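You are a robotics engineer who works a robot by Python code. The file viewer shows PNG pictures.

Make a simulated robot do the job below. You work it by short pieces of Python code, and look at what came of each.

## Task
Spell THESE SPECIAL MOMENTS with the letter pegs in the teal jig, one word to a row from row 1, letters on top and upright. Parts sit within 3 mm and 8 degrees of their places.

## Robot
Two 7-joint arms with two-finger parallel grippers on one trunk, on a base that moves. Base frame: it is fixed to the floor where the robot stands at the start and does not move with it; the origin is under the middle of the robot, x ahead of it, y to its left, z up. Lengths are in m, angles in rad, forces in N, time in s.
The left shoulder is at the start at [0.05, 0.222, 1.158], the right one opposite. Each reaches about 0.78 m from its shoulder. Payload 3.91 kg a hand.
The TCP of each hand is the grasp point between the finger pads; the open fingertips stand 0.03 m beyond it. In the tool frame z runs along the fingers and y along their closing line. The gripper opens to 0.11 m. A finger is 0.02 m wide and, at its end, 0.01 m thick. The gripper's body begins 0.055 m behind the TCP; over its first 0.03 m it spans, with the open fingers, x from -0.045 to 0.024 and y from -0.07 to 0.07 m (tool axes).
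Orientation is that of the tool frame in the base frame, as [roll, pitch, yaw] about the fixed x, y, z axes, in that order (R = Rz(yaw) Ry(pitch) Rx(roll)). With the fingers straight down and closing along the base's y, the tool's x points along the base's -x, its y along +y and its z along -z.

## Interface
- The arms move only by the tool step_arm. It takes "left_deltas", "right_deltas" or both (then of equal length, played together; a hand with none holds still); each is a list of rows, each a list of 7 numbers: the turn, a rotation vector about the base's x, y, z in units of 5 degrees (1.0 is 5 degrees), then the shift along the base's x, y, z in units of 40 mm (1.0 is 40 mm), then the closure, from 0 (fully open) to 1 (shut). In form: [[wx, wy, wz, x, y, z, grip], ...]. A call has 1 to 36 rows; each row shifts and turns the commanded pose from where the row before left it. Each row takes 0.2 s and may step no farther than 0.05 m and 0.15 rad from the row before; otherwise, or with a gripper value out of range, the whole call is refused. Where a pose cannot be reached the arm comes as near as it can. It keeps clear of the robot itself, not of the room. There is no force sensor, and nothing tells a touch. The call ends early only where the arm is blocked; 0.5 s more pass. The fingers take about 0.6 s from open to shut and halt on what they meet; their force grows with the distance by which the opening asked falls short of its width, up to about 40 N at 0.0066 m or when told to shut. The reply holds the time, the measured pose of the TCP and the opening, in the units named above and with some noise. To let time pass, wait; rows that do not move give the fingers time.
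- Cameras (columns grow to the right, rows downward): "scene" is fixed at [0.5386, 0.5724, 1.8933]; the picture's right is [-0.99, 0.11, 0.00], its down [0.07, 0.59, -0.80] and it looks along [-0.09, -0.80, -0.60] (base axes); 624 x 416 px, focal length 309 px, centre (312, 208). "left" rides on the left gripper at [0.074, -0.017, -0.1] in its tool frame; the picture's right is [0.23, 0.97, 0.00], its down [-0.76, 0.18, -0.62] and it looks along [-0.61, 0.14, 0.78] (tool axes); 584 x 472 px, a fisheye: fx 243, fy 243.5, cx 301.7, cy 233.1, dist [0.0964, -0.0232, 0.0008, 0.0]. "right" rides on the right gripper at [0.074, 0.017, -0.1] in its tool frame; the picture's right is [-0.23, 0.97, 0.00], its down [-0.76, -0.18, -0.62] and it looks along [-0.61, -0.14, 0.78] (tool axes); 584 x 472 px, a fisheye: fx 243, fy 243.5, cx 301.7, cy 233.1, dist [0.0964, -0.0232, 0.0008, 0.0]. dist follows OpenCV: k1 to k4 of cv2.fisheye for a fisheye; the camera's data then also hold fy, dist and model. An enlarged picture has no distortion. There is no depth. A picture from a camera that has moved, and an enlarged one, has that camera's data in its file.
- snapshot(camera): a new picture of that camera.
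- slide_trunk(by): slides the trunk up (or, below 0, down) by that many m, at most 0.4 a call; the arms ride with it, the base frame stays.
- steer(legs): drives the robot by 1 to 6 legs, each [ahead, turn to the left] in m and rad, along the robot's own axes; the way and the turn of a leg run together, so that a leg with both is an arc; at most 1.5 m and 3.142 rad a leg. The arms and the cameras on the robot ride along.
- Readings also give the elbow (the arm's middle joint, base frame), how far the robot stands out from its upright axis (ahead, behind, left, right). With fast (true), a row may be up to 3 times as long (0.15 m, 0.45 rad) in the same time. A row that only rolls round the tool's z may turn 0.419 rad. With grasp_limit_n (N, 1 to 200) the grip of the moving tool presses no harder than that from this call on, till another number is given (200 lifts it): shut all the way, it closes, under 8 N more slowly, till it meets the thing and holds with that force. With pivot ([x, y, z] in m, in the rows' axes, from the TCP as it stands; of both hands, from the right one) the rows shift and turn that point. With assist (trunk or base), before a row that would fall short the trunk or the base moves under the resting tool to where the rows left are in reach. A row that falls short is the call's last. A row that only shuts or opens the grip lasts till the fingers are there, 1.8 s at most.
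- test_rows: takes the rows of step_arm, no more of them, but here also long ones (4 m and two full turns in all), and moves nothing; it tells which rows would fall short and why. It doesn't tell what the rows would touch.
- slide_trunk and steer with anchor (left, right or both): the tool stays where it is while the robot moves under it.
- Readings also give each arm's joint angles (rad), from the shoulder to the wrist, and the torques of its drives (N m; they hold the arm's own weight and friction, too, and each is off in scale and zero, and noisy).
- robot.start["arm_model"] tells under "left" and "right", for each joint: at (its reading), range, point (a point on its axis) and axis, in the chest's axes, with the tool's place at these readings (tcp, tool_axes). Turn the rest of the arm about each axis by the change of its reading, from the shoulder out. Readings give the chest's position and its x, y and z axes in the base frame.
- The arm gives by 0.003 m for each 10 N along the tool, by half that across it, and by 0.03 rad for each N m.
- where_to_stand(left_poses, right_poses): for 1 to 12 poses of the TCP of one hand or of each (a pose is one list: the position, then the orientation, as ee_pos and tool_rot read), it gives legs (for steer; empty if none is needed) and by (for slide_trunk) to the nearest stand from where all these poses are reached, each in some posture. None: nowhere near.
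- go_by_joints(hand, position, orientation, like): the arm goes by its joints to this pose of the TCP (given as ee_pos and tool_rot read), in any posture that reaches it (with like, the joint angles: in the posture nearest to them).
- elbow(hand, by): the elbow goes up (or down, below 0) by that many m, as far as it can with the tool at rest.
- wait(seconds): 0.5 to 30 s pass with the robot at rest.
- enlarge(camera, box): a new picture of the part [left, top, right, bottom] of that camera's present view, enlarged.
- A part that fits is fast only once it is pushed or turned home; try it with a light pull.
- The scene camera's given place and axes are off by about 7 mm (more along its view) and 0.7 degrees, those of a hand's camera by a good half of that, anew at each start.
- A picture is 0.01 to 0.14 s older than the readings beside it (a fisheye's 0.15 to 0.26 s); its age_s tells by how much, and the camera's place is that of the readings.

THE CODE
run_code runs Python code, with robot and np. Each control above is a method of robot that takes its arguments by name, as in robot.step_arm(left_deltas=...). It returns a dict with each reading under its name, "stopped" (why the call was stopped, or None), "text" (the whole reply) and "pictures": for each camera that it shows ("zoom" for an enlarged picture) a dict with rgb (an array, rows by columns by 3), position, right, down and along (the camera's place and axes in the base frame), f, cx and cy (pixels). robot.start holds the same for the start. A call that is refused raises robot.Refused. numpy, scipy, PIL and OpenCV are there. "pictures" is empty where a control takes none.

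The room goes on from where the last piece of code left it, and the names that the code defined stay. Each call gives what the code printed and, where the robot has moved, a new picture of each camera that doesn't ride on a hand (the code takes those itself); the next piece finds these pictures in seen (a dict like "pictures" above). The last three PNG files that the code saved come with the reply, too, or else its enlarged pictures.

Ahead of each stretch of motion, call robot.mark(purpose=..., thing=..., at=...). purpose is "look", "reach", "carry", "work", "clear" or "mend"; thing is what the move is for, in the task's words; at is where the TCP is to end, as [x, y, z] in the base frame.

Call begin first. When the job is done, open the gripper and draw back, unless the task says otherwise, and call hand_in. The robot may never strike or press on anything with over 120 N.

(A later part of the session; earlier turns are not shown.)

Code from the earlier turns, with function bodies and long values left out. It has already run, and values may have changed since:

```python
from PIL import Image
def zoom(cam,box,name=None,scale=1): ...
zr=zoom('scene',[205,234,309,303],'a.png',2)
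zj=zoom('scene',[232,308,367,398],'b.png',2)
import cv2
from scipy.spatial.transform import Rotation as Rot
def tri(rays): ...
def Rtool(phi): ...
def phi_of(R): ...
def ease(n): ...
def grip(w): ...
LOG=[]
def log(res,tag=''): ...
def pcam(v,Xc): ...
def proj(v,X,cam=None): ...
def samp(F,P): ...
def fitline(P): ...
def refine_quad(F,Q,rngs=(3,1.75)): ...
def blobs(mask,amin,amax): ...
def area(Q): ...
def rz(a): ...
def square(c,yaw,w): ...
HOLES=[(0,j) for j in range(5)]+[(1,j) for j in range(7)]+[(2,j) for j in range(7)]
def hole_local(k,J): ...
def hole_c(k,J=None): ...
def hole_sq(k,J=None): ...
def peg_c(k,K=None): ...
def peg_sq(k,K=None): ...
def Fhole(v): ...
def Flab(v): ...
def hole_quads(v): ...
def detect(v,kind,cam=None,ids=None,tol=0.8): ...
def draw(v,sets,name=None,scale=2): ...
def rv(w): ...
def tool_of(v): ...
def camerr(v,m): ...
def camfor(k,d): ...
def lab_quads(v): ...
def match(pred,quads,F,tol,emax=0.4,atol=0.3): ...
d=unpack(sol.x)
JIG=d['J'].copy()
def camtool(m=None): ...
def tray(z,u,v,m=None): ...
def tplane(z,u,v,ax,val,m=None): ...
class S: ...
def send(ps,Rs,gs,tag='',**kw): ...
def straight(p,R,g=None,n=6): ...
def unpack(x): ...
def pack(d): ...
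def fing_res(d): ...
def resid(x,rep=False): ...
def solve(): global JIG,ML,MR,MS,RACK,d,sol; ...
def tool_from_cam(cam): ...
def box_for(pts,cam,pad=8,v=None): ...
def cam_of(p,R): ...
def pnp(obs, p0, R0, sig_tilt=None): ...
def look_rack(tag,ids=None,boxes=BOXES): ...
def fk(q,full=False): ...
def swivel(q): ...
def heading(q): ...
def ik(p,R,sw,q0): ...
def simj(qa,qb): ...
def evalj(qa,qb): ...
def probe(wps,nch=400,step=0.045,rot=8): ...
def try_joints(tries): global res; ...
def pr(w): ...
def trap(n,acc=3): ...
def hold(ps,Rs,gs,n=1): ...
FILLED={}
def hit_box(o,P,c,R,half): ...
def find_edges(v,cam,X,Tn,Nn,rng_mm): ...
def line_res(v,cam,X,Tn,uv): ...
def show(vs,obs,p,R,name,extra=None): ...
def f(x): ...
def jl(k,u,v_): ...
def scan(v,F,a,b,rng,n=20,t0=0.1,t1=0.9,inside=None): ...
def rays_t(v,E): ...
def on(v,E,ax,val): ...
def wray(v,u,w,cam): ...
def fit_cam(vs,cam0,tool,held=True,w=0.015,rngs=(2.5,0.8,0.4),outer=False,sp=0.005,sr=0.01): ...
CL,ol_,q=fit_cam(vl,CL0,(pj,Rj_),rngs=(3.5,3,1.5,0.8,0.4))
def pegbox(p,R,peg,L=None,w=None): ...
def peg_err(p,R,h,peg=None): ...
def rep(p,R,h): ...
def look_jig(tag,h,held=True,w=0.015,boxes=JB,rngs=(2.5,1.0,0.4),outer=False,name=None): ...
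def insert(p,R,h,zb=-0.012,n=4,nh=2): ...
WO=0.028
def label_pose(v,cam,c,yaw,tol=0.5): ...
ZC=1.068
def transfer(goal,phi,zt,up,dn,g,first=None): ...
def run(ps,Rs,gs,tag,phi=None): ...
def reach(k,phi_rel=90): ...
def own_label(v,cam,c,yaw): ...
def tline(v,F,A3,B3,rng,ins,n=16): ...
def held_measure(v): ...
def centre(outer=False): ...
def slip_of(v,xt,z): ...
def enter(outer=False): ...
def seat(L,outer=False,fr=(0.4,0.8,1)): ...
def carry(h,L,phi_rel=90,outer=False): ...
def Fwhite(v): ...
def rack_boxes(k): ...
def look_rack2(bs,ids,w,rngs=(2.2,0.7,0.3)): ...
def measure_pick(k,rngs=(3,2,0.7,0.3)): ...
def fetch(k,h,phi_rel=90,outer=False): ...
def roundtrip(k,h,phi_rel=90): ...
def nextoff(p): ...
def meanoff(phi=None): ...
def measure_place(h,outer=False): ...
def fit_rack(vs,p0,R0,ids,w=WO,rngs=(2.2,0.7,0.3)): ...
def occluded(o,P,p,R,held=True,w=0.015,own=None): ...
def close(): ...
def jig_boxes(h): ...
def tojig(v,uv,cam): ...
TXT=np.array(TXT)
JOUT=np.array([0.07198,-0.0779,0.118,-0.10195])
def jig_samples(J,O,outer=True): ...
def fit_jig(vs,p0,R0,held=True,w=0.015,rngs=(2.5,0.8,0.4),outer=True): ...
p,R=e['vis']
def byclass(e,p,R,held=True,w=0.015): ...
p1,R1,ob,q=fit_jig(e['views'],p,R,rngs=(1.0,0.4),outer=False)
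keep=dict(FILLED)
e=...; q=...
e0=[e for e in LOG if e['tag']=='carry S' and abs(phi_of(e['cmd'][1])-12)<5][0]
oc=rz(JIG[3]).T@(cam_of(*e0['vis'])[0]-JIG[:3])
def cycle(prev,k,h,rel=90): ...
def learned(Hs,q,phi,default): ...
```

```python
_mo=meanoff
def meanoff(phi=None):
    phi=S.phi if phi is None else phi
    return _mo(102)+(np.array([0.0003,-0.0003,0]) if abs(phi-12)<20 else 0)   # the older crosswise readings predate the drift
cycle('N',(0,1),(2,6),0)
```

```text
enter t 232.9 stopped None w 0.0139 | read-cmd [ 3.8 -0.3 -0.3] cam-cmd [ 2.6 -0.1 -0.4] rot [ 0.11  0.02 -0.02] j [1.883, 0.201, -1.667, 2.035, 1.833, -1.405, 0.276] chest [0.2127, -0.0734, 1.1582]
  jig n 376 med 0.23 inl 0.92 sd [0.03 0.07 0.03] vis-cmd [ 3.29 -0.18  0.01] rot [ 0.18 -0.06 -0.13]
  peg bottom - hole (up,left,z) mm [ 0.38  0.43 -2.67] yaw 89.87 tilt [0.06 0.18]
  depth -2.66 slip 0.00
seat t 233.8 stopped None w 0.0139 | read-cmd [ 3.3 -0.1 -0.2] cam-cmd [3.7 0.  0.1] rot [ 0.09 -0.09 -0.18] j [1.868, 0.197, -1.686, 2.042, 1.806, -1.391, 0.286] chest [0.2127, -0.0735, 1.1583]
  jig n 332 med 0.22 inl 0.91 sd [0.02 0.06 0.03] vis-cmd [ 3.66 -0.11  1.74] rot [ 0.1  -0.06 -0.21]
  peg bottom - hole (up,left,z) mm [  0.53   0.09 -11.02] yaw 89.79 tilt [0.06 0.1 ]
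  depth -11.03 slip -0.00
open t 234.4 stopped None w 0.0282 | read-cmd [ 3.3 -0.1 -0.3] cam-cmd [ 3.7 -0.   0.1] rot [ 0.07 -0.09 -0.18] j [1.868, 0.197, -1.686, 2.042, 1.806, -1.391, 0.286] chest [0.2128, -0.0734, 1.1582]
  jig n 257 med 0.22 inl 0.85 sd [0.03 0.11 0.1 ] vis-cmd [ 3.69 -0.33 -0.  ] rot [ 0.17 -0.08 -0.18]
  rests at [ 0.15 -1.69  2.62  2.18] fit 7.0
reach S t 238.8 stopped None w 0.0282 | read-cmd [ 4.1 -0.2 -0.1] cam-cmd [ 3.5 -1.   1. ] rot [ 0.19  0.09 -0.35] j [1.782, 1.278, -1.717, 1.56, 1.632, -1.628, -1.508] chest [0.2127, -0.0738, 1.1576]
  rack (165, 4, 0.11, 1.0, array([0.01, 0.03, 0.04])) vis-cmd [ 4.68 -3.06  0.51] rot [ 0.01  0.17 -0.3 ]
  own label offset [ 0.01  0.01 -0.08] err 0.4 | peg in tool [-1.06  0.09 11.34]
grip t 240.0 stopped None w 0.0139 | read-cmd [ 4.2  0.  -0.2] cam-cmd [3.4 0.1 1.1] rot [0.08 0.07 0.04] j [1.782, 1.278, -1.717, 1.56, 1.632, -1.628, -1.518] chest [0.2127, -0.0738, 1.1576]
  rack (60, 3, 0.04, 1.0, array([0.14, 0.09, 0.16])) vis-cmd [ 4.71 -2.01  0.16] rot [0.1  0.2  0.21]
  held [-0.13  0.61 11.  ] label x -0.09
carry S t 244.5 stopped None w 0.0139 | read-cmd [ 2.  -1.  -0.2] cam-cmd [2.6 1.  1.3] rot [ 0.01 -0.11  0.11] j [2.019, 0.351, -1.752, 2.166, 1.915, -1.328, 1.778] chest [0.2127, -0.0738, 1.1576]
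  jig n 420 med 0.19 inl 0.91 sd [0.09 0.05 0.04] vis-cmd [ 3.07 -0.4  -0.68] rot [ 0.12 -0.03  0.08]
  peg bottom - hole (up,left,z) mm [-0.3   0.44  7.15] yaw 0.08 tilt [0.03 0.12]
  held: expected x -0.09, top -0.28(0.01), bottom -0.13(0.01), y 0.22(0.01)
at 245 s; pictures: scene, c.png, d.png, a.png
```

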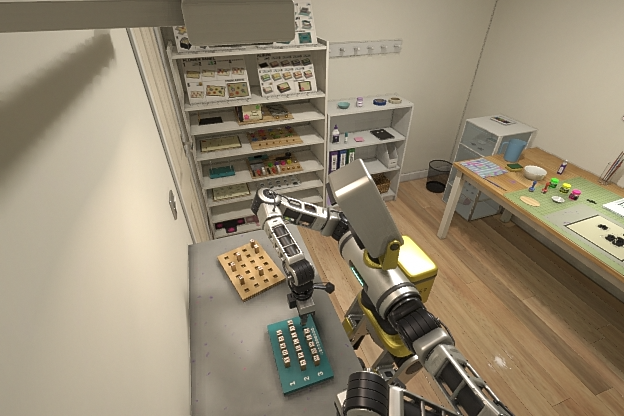

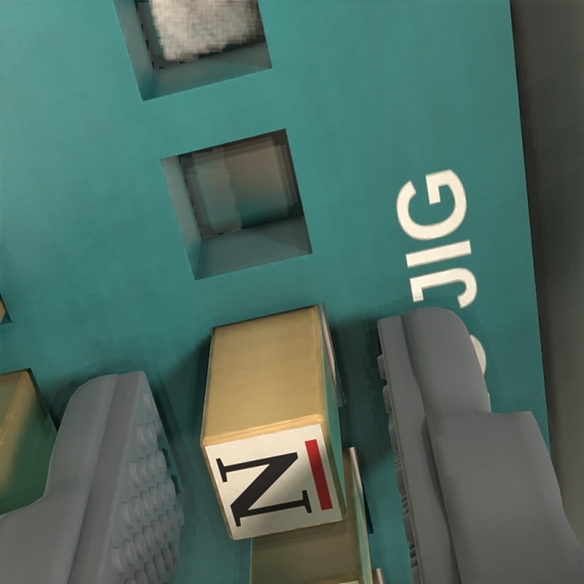

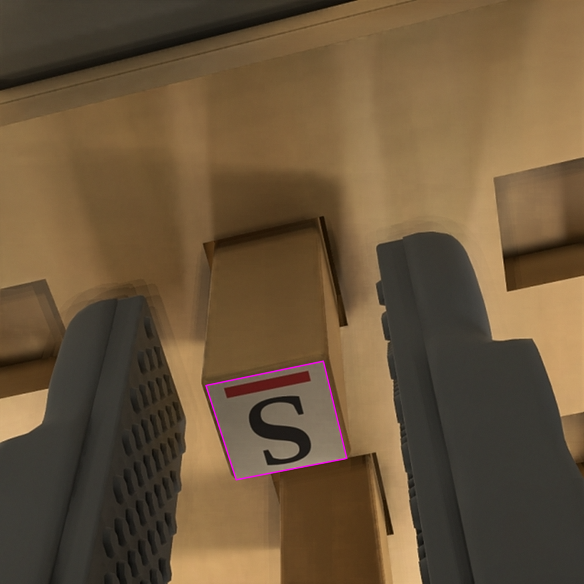

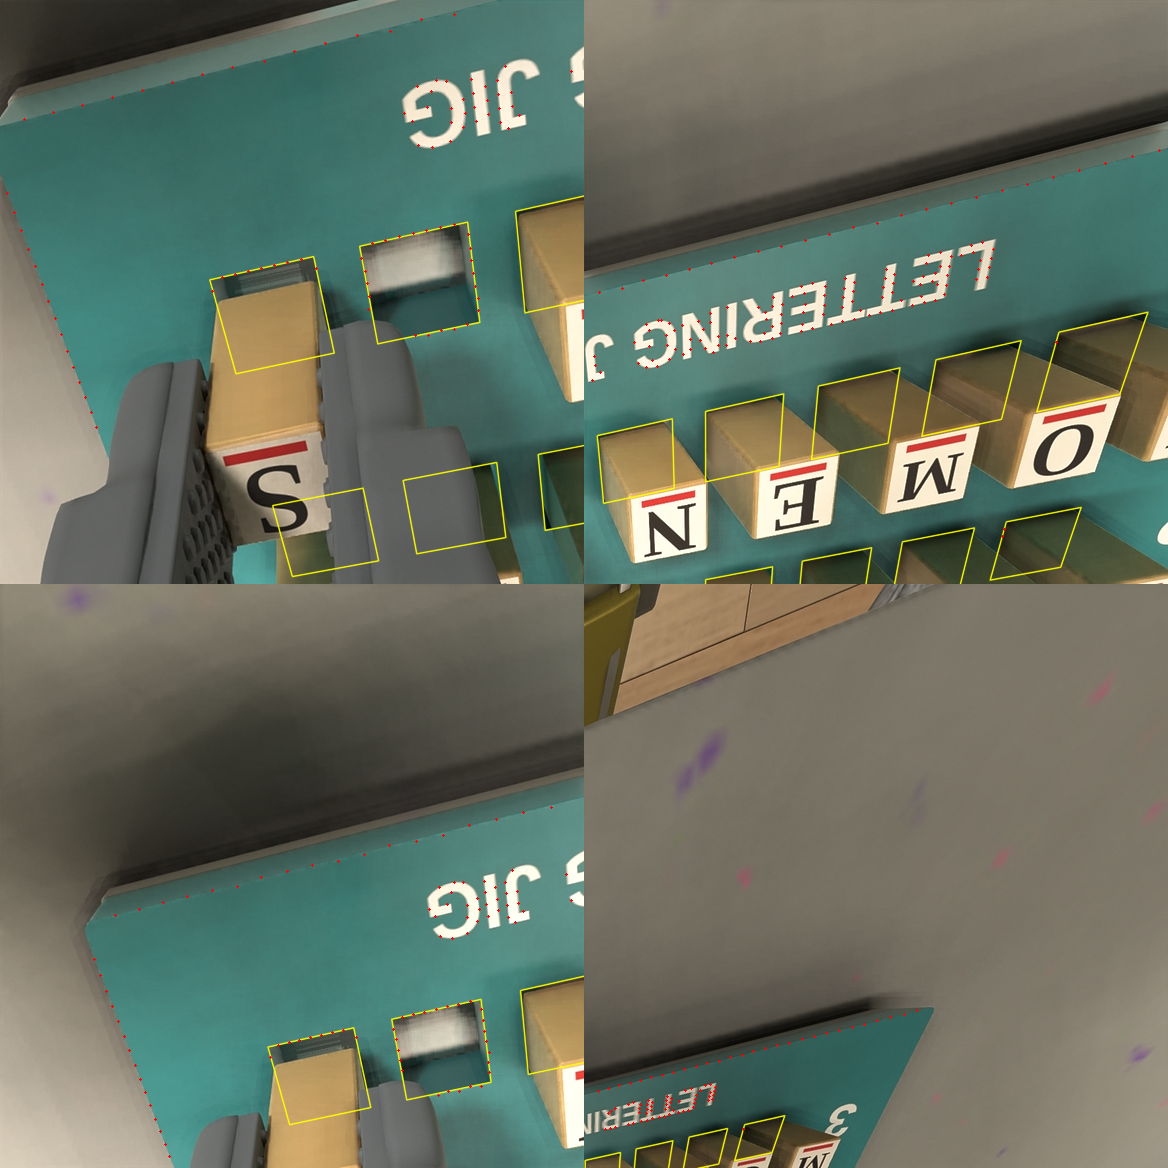

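```python
def carry(h,L,phi_rel=90,outer=False):
    phi=JIG[3]+phi_rel; S.offj=meanoff(phi)
    goal=hole_c(h)+[0,0,0.0155]-Rtool(phi)@(S.peg+[0,0,0.0423])-S.offj
    robot.mark(purpose='carry',thing='letter peg %s to row %d, place %d'%(L,h[0]+1,h[1]+1),at=list(map(float,goal-[0,0,0.028])))
    run(*hold(*transfer(goal,phi,ZC,[0.15,0.5,0.85,1],[0.17,0.55,0.88,1],1.0),2),'carry '+L,phi)
    return measure_place(h,outer)
cycle('S',(1,1),(2,5))
```

```text
enter t 245.7 stopped None w 0.0139 | read-cmd [ 3.  -0.3 -0.3] cam-cmd [ 2.9 -0.3  0. ] rot [ 0.04 -0.06 -0.02] j [2.002, 0.351, -1.772, 2.173, 1.885, -1.312, 1.785] chest [0.2127, -0.0738, 1.1576]
  jig n 455 med 0.19 inl 0.89 sd [0.06 0.04 0.04] vis-cmd [ 3.72 -0.85  0.08] rot [ 0.17 -0.08  0.09]
  peg bottom - hole (up,left,z) mm [ 0.48 -0.38 -2.48] yaw 0.09 tilt [0.08 0.17]
  depth -2.48 slip 0.01
seat t 246.6 stopped None w 0.0139 | read-cmd [ 2.6 -0.3  1.7] cam-cmd [ 4.3 -0.1  0.6] rot [ 0.08 -0.2   0.02] j [1.984, 0.344, -1.791, 2.18, 1.854, -1.297, 1.799] chest [0.2126, -0.0738, 1.1577]
  jig n 468 med 0.39 inl 0.77 sd [0.06 0.03 0.05] vis-cmd [ 3.19 -1.34  1.68] rot [ 0.56 -1.28  0.04]
  peg bottom - hole (up,left,z) mm [  0.62  -0.36 -11.1 ] yaw 0.04 tilt [1.28 0.56]
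  depth -11.08 slip 0.01
open t 247.6 stopped None w 0.028 | read-cmd [ 2.2 -0.8  0.5] cam-cmd [ 4.3 -0.9 -0.3] rot [ 0.08 -0.15  0.1 ] j [1.983, 0.342, -1.792, 2.18, 1.852, -1.295, 1.801] chest [0.2127, -0.0738, 1.1576]
  jig n 454 med 0.35 inl 0.82 sd [0.05 0.03 0.04] vis-cmd [ 2.67 -1.06 -0.53] rot [ 0.34 -1.11  0.13]
  rests at [-1.55 -0.35  2.02 -2.33] fit 8.2
reach T t 251.5 stopped None w 0.028 | read-cmd [ 3.4 -2.2 -0. ] cam-cmd [ 4.5 -2.1  0. ] rot [ 0.1  -0.16 -0.07] j [2.014, 1.255, -2.009, 1.688, 1.703, -1.541, 1.751] chest [0.2127, -0.0737, 1.1604]
  rack (135, 4, 0.13, 0.99, array([0.01, 0.01, 0.03])) vis-cmd [ 4.34 -3.37  0.24] rot [ 0.14 -0.19 -0.03]
  own label offset [ 0.01 -0.13 -1.29] err 5.2 | peg in tool [ 2.5  -0.06 11.07]
grip t 252.6 stopped None w 0.0139 | read-cmd [ 3.4 -2.2  0.2] cam-cmd [ 4.5 -2.1  0.1] rot [ 0.11 -0.17 -0.07] j [2.016, 1.255, -2.007, 1.688, 1.703, -1.541, 1.751] chest [0.2127, -0.0737, 1.1604]
  rack (106, 3, 0.08, 1.0, array([0.02, 0.01, 0.05])) vis-cmd [ 4.19 -3.35  0.51] rot [ 0.19 -0.34  0.02]
  held [ 2.42  0.04 11.34] label x 2.38
carry T t 258.5 stopped None w 0.0139 | read-cmd [ 2.4 -1.4  1. ] cam-cmd [ 2.2 -2.3  1.5] rot [0.23 0.28 0.07] j [1.916, 0.286, -1.634, 2.093, 1.88, -1.436, 0.251] chest [0.2128, -0.0731, 1.1585]
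  jig n 240 med 0.19 inl 0.89 sd [0.06 0.17 0.06] vis-cmd [ 2.67 -0.67  0.26] rot [0.29 0.06 0.01]
  peg bottom - hole (up,left,z) mm [-0.55  0.08 16.08] yaw 90.01 tilt [-0.06  0.29]
  held: expected x 2.38, top 2.42(0.01), bottom 2.47(0.01), y -0.04(0.01)
at 259 s; pictures: scene, c.png, d.png, a.png
```

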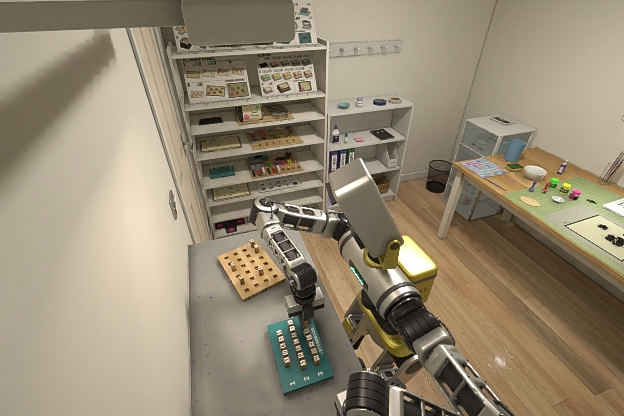

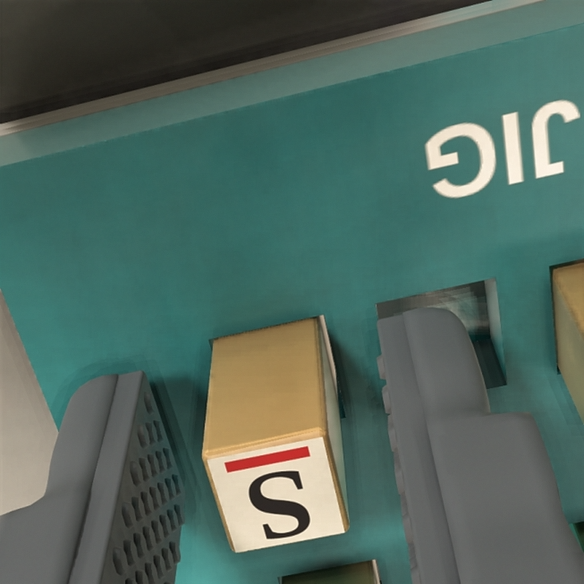

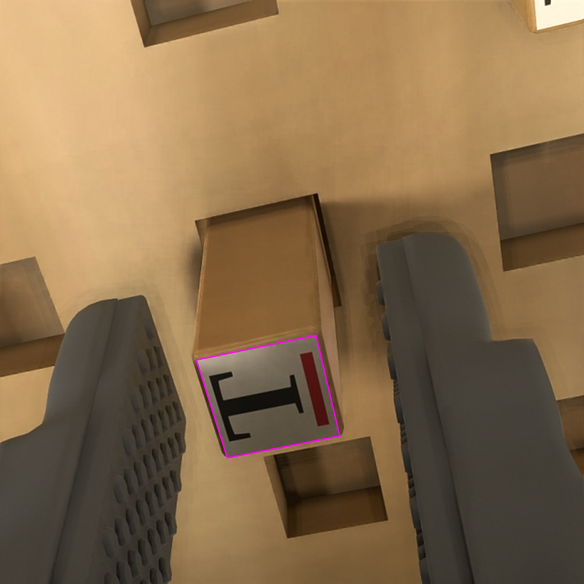

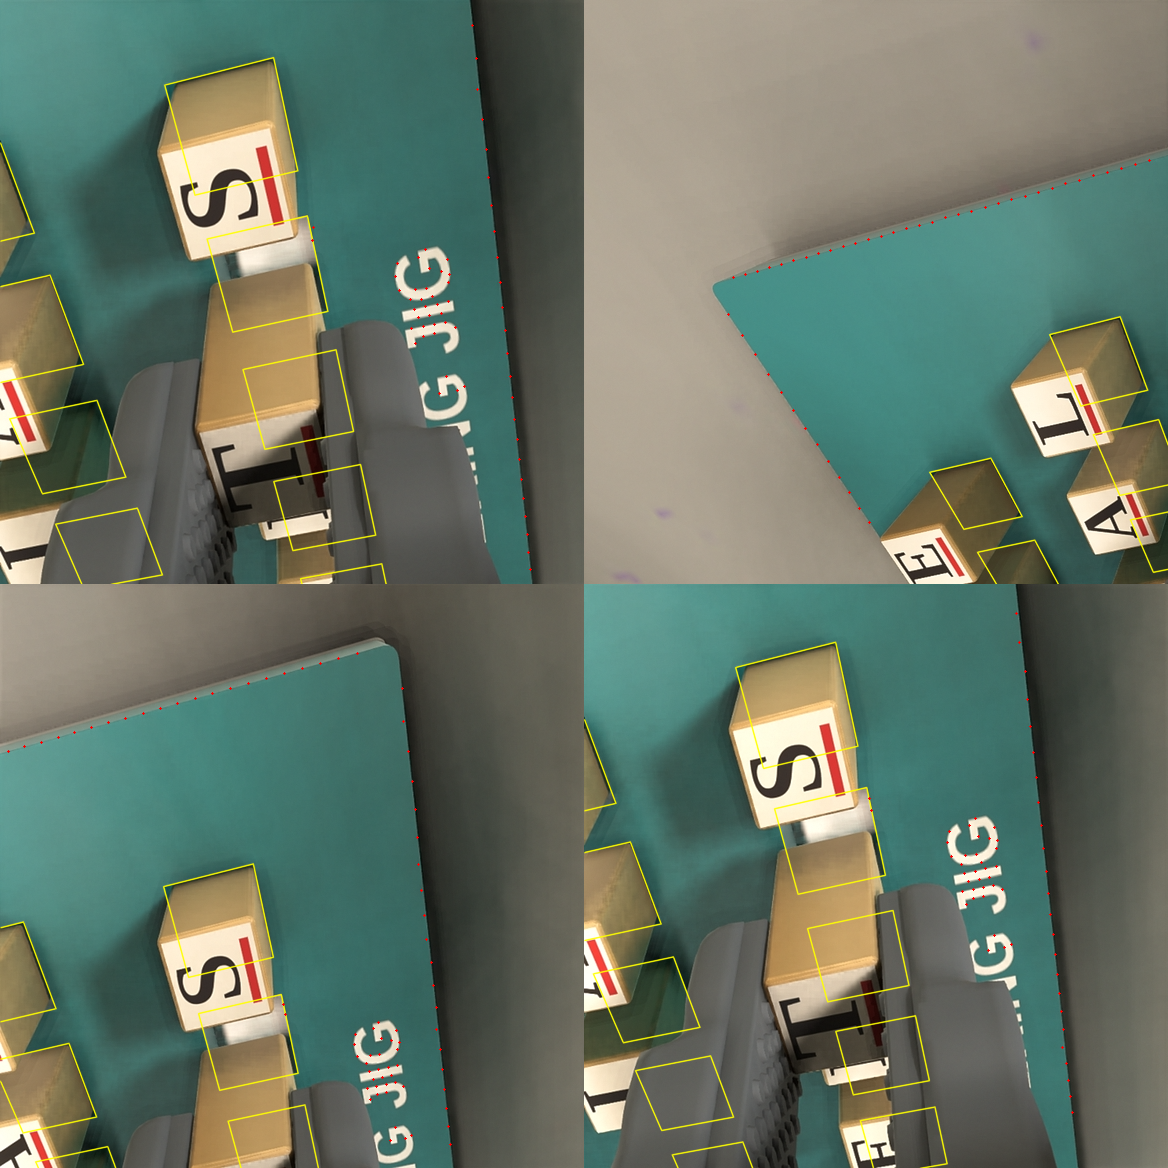

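```python
def enter(outer=False):
    h,p,R,xt,xb,yb=S.place; S.peg=np.array([xb,yb,S.peg[2]]); S.offj=nextoff(p)
    e=peg_err(S.p+S.offj,R,h); goal=S.p-e+[0,0,-0.003]
    run(*hold([S.p+(goal-S.p)*[1,1,b] for b in (0.22,0.55,0.8,1)],[S.R]*4,[1.0]*4,2),'enter')
    p,R,vs=look_jig('  jig',h,boxes=S.jb,rngs=(2.5,1.0,0.4),outer=outer); sl=slip_of(vs[0],xt,S.peg[2]); zz=peg_err(p,R,h)[2]+sl
    S.place=(h,p,R,xt,xb,yb); S.last=vs[0]; print('  depth %.2f slip %.2f'%(zz*1000,sl*1000))
    if zz>-0.0012: raise RuntimeError('on the rim?')
enter(True); seat('T',True)
```

```text
enter t 259.8 stopped None w 0.0139 | read-cmd [2.7 0.2 0.9] cam-cmd [2.8 0.3 1.4] rot [ 0.21  0.22 -0.08] j [1.899, 0.276, -1.681, 2.1, 1.84, -1.395, 0.258] chest [0.2128, -0.073, 1.1587]
  jig n 219 med 0.19 inl 0.83 sd [0.05 0.11 0.05] vis-cmd [ 3.23 -0.55  0.61] rot [ 0.23  0.1  -0.  ]
  peg bottom - hole (up,left,z) mm [ 0.26 -0.19 -2.28] yaw 90.0 tilt [-0.1   0.23]
  depth -2.28 slip -0.00
seat t 260.7 stopped None w 0.0139 | read-cmd [1.7 0.3 1.2] cam-cmd [ 2.9 -0.2  2.2] rot [0.2  0.21 0.09] j [1.88, 0.271, -1.702, 2.107, 1.81, -1.379, 0.269] chest [0.2128, -0.073, 1.1587]
  jig n 184 med 0.16 inl 0.85 sd [0.04 0.08 0.05] vis-cmd [ 2.9  -0.27  1.87] rot [0.23 0.1  0.02]
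  peg bottom - hole (up,left,z) mm [ -0.32   0.23 -11.22] yaw 90.02 tilt [-0.1   0.23]
  depth -11.23 slip -0.01
open t 261.3 stopped None w 0.0281 | read-cmd [ 1.7 -0.1  1.2] cam-cmd [ 3.3 -0.6  1.5] rot [ 0.12 -0.16  0.04] j [1.883, 0.269, -1.703, 2.11, 1.803, -1.381, 0.276] chest [0.2128, -0.073, 1.1587]
  jig n 103 med 0.11 inl 0.89 sd [0.13 0.09 0.23] vis-cmd [ 2.69 -1.25 -0.1 ] rot [ 0.2  -0.47  0.01]
  rests at [-0.39 -2.35  3.8  -0.72] fit 6.2
at 261 s; pictures: scene, c.png
```

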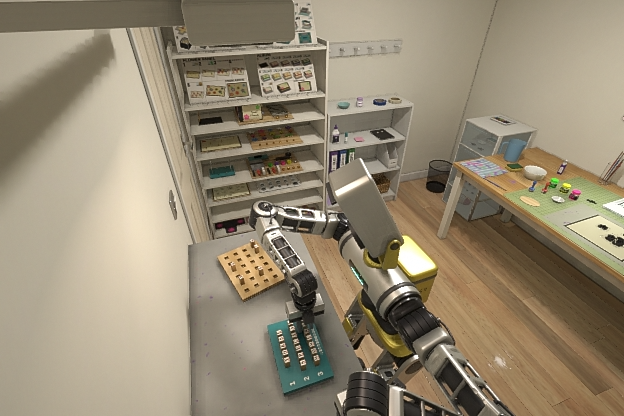

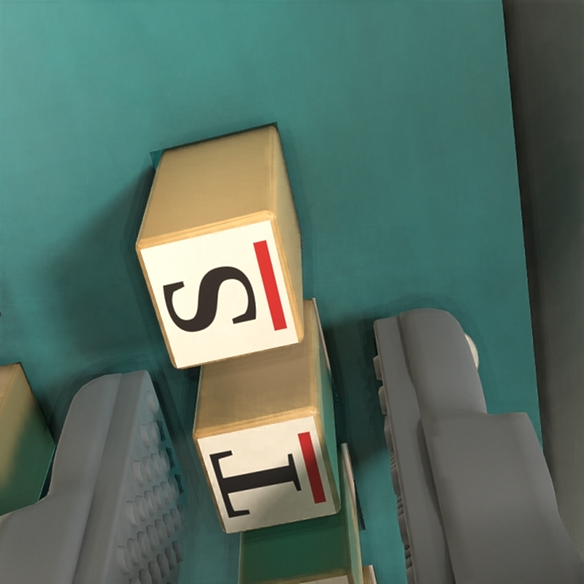

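```python
goal=np.array([0.525,-0.085,1.14]); s=ease(8)[1:]
ps=[S.p+(goal-S.p)*[max(0,(b-0.3)/0.7),max(0,(b-0.3)/0.7),b] for b in s]
gs=[grip(WO) if b<0.45 else 0.0 for b in s]
robot.mark(purpose='clear',thing='teal jig with the finished words',at=list(map(float,goal)))
res=run(*hold(ps,[S.R]*8,gs,2),'clear')
S.offj=meanoff(102); cam=cam_of(S.p+S.offj,S.R); v0=LOG[-1]['cam']
labs=np.vstack([square(hole_c(h)+[0,0,0.03],JIG[3],0.014) for h in HOLES])
outl=JIG[:3]+np.array([[0.072,0.118,0],[0.072,-0.102,0],[-0.078,-0.102,0],[-0.078,0.118,0]])@rz(JIG[3]).T
print(box_for(labs,cam),box_for(outl,cam)); vf=zoom('right',box_for(np.vstack([labs,outl]),cam),'a.png',2)
z=zoom('scene',[250,305,350,400]); Image.fromarray(z['rgb']).resize((1248,832),Image.BICUBIC).rotate(-103,expand=True,resample=Image.BICUBIC).save('b.png')
zoom('scene',[205,234,309,303],'c.png',1);
```

```text
clear t 263.4 stopped None w 0.1098 | read-cmd [ 2.  -1.4 -0.1] cam-cmd [ 3.1 -0.8  1.8] rot [-0.03  0.   -0.02] j [2.066, 0.604, -1.463, 2.079, 2.122, -1.702, 0.01] chest [0.2129, -0.0728, 1.1599]
[252, 172, 359, 285] [226, 137, 375, 293]
at 263 s; pictures: scene, a.png, b.png, c.png
```

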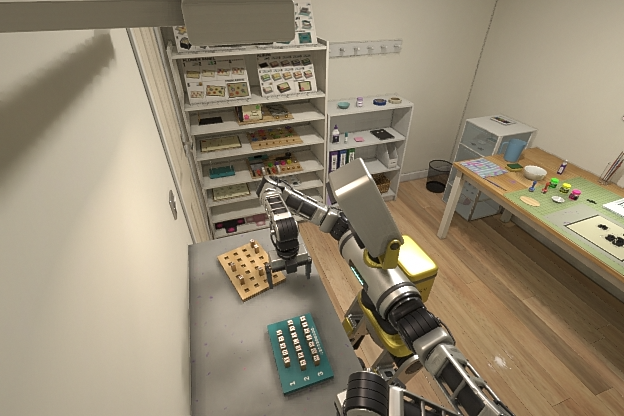

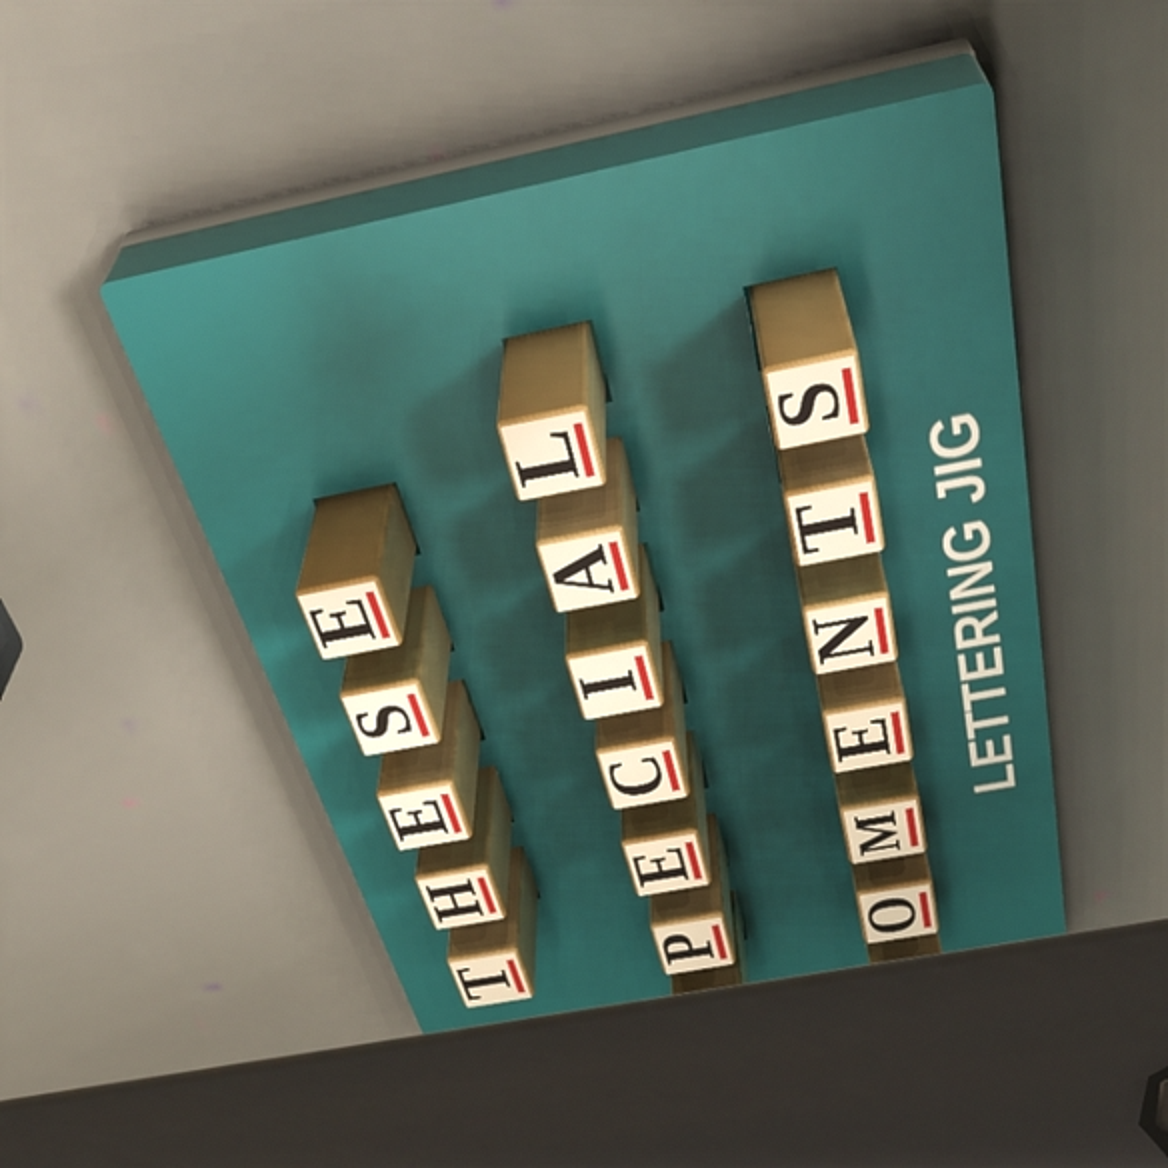

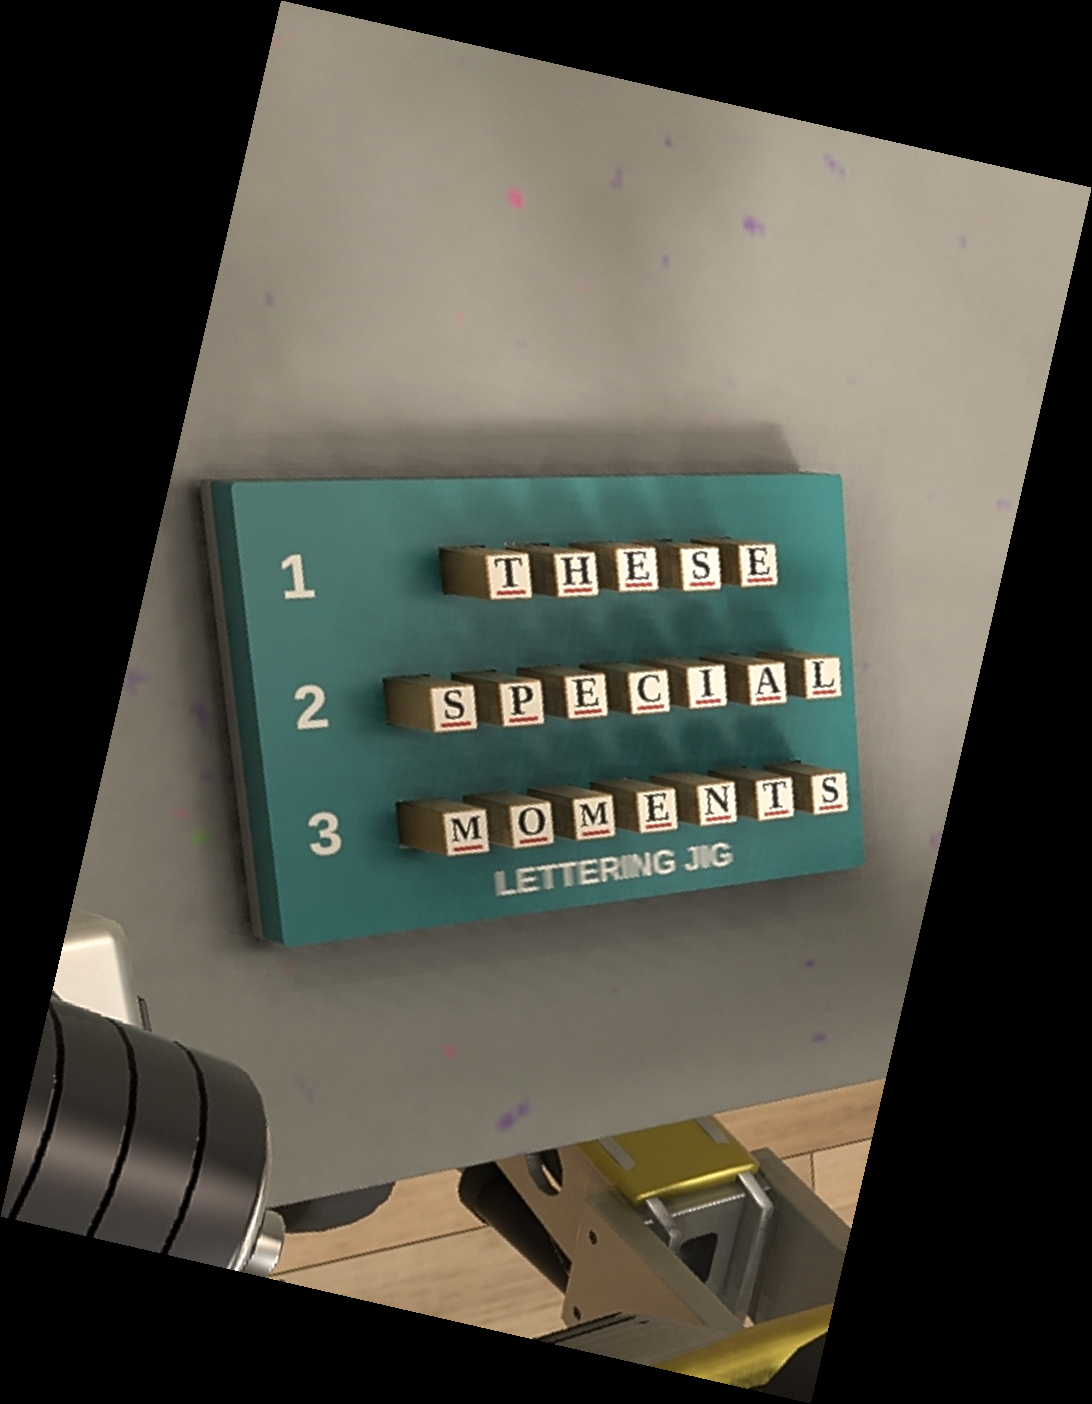

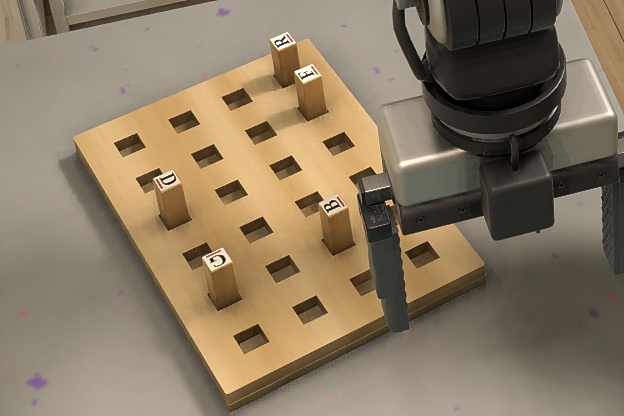

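```python
vr=[vf,zoom('right',[250,165,362,277]),zoom('right',[300,130,400,250]),zoom('right',[220,135,320,250])]
pf,Rf,ob,q=fit_jig(vr,S.p+S.offj,S.R,False,0.11,(3,1.2,0.4),True); print('right',q); CRf=cam_of(pf,Rf)
keep=dict(FILLED); FILLED.clear()
far=(np.array([0,0,3.]),np.eye(3))
CS0=camfor('s_jig',dict(d,r3=np.zeros(6))); CS,o_,q=fit_cam([zj],CS0,far,False,rngs=(2,1,0.6),outer=True); print('scene',q)
FILLED.update(keep)
vs_=zoom('scene',[262,312,340,376])
vl2=[zoom('left',[30,45,150,160]),zoom('left',[60,50,165,165])]
CL2,o_,q=fit_cam(vl2,CL,far,False,rngs=(1.5,0.8,0.4),outer=True,sp=0.001,sr=0.002); print('left',q)
vlz=[zoom('left',[30,62,100,140]),zoom('left',[60,62,125,140])]
def bar(v,cam,h):
    c=hole_c(h)+[0,0,0.03]+rz(JIG[3])@[-0.005,0,0]; Q=proj(v,c+np.array([[.003,.0075,0],[.003,-.0075,0],[-.003,-.0075,0],[-.003,.0075,0]])@rz(JIG[3]).T,cam); H,W=v['rgb'].shape[:2]
    if Q.min()<2 or Q[:,0].max()>W-2 or Q[:,1].max()>H-2: return None
    m=np.zeros((H,W),np.uint8); cv2.fillConvexPoly(m,np.round(Q).astype(np.int32),1); A=v['rgb'].astype(float)
    w=np.clip((A[...,0]-2*A[...,1]+A[...,2])/(A[...,0]+10)-0.18,0,0.3)*m
    if w.sum()<1.0: return None
    yy,xx=np.nonzero(w); ww=w[yy,xx]; P=np.c_[xx,yy]+0.5; c2=(P*ww[:,None]).sum(0)/ww.sum()
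    ev=np.linalg.eigh(np.cov((P-c2).T,aweights=ww))[1][:,1]; return c2,ev
for h in HOLES:
    rays=[]; yaw=None
    for vv,cam in [([vr[1]],CRf),([vs_],CS),(vlz+vl2,CL2)]:
        for v in vv:
            b=bar(v,cam,h)
            if b is None: continue
            o,dd=wray(v,*b[0],cam); rays.append((o,dd/np.linalg.norm(dd)))
            if yaw is None:
                P=tojig(v,np.array([b[0],b[0]+b[1]*5]),cam); t=P[1]-P[0]; yaw=np.degrees(np.arctan(-t[0]/t[1]))
            break
    X,er=tri(rays); print(h,FILLED[h],len(rays),'bar at (up,left,height) mm',(rz(JIG[3]).T@(X-hole_c(h))*1000).round(1),'miss',(np.array(er)*1000).round(2),'turn',round(yaw,1))
```

```text
right (639, np.float64(0.11), np.float64(0.98), array([0.12, 0.1 , 0.11, 0.7 , 0.54, 0.23]))
scene (743, 0.48, 0.52, array([-0.15, -2.92, -5.54, -3.43, -0.42,  0.48]))
left (445, 0.19, 0.68, array([ 2.24, -2.54, -2.47, -6.69, -2.49, -0.3 ]))
(0, 0) T 2 bar at (up,left,height) mm [-5.5  0.1 30. ] miss [0.04 0.04] turn 0.3
(0, 1) H 2 bar at (up,left,height) mm [-5.8 -0.3 30. ] miss [0.04 0.04] turn 0.2
(0, 2) E 2 bar at (up,left,height) mm [-4.9  0.6 30. ] miss [0.05 0.05] turn -0.1
(0, 3) S 2 bar at (up,left,height) mm [-5.6 -0.3 30. ] miss [0.06 0.06] turn 0.1
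(0, 4) E 2 bar at (up,left,height) mm [-5.2  0.1 30.1] miss [0.05 0.05] turn 0.3
(1, 0) S 1 bar at (up,left,height) mm [ 139.8  514.  1069.6] miss [0.] turn -0.2
(1, 1) P 2 bar at (up,left,height) mm [-5.8 -0.3 30. ] miss [0.01 0.01] turn 0.0
(1, 2) E 2 bar at (up,left,height) mm [-4.9 -0.3 30. ] miss [0.02 0.02] turn 0.2
(1, 3) C 2 bar at (up,left,height) mm [-5.2 -0.4 30. ] miss [0.03 0.03] turn 0.1
(1, 4) I 3 bar at (up,left,height) mm [-4.5  0.7 30. ] miss [0.27 0.37 0.61] turn 0.2
(1, 5) A 3 bar at (up,left,height) mm [-5.3 -0.3 30.2] miss [0.28 0.28 0.52] turn -0.1
(1, 6) L 3 bar at (up,left,height) mm [-4.7 -0.1 30.1] miss [0.3  0.34 0.61] turn -0.7
(2, 0) M 2 bar at (up,left,height) mm [-4.2  1.  32. ] miss [0.3 0.3] turn -0.4
(2, 1) O 3 bar at (up,left,height) mm [-4.5  0.  30.1] miss [0.42 0.35 0.74] turn -0.1
(2, 2) M 3 bar at (up,left,height) mm [-4.5  0.7 30.1] miss [0.41 0.36 0.74] turn 0.0
(2, 3) E 3 bar at (up,left,height) mm [-4.6  0.2 30.1] miss [0.4  0.36 0.74] turn -0.2
(2, 4) N 3 bar at (up,left,height) mm [-4.5 -0.1 30. ] miss [0.39 0.38 0.74] turn -0.2
(2, 5) T 3 bar at (up,left,height) mm [-5.  -0.3 30.1] miss [0.39 0.39 0.75] turn -0.1
(2, 6) S 3 bar at (up,left,height) mm [-5.4 -0.1 30.1] miss [0.38 0.39 0.74] turn -0.1
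at 263 s; pictures: 1021_zoom.png, 1022_zoom.png, 1023_zoom.png
```

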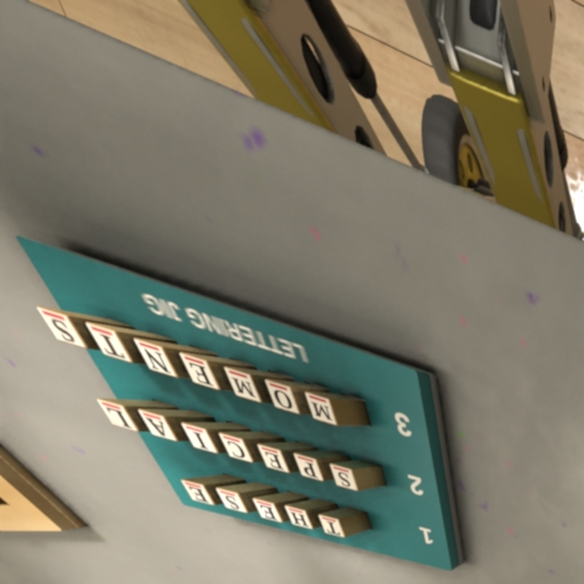

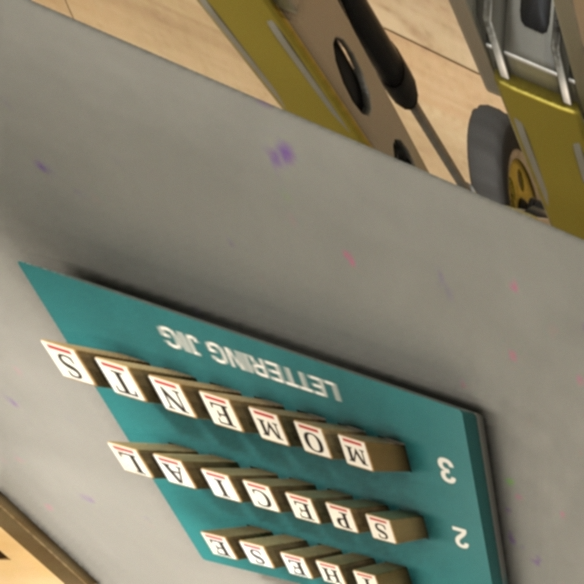

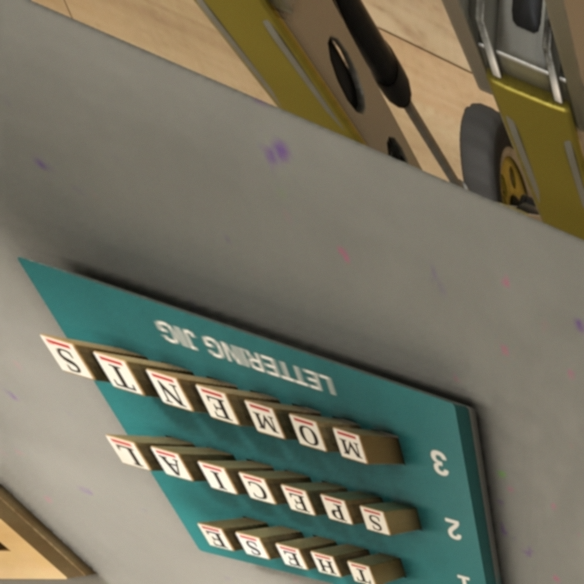

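```python
ops=[e for e in LOG if e['tag']=='open' and 'views' in e]
for h in [(1,0),(2,0),(1,1),(2,1)]:
    e=min(ops,key=lambda e:np.linalg.norm(e['vis'][0][:2]-hole_c(h)[:2])); cam=cam_of(*e['vis']); rays=[]
    for v,c in [(e['views'][0],cam),(vs_,CS)]:
        o,dd=wray(v,*bar(v,c,h)[0],c); rays.append((o,dd/np.linalg.norm(dd)))
    X,er=tri(rays); o,dd=rays[1]; P=o+dd*(JIG[2]+0.030-o[2])/dd[2]
    print(h,FILLED[h],(rz(JIG[3]).T@(X-hole_c(h))*1000).round(1),(np.array(er)*1000).round(2),'scene alone at 30 mm:',(rz(JIG[3]).T@(P-hole_c(h))*1000).round(1))
Image.fromarray(np.hstack([zr['rgb'],zoom('scene',[205,234,309,303])['rgb']])).save('a.png')
Image.fromarray(np.hstack([zj['rgb'],zoom('scene',[232,308,367,398])['rgb']])).save('b.png')
```

```text
(1, 0) S [-5.5 -0.2 30.1] [0.08 0.08] scene alone at 30 mm: [-5.5 -0.2 30. ]
(2, 0) M [-4.8 -0.3 29.8] [0.02 0.02] scene alone at 30 mm: [-4.8 -0.2 30. ]
(1, 1) P [-5.8 -0.4 29.8] [0.04 0.04] scene alone at 30 mm: [-5.8 -0.3 30. ]
(2, 1) O [-4.9 -0.1 29.9] [0.03 0.03] scene alone at 30 mm: [-4.9 -0.1 30. ]
at 263 s; pictures: a.png, b.png
```

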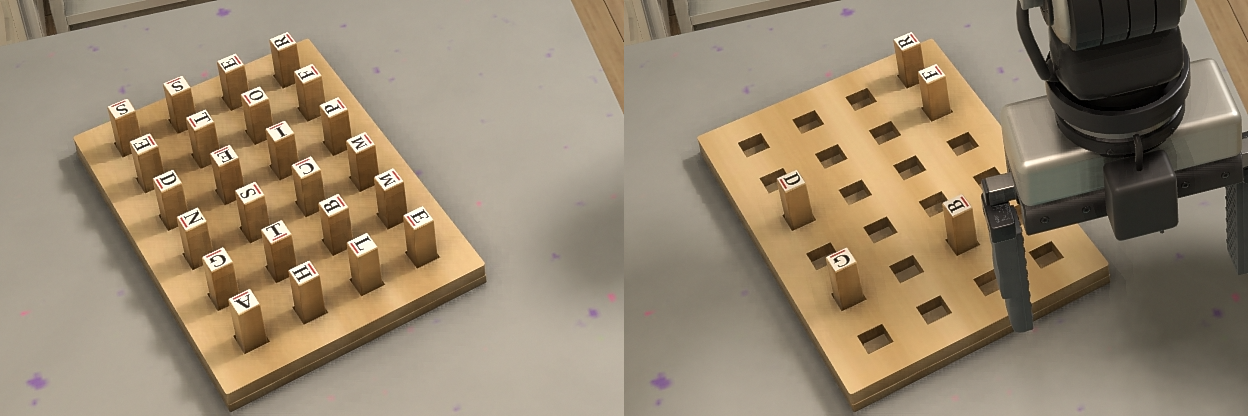

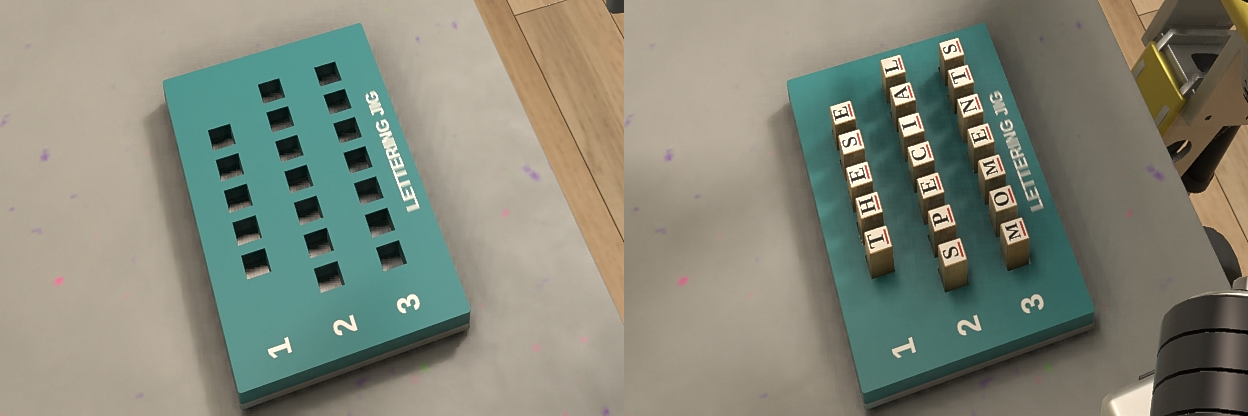

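Request:
hand_in()

```text
Handed in.
```

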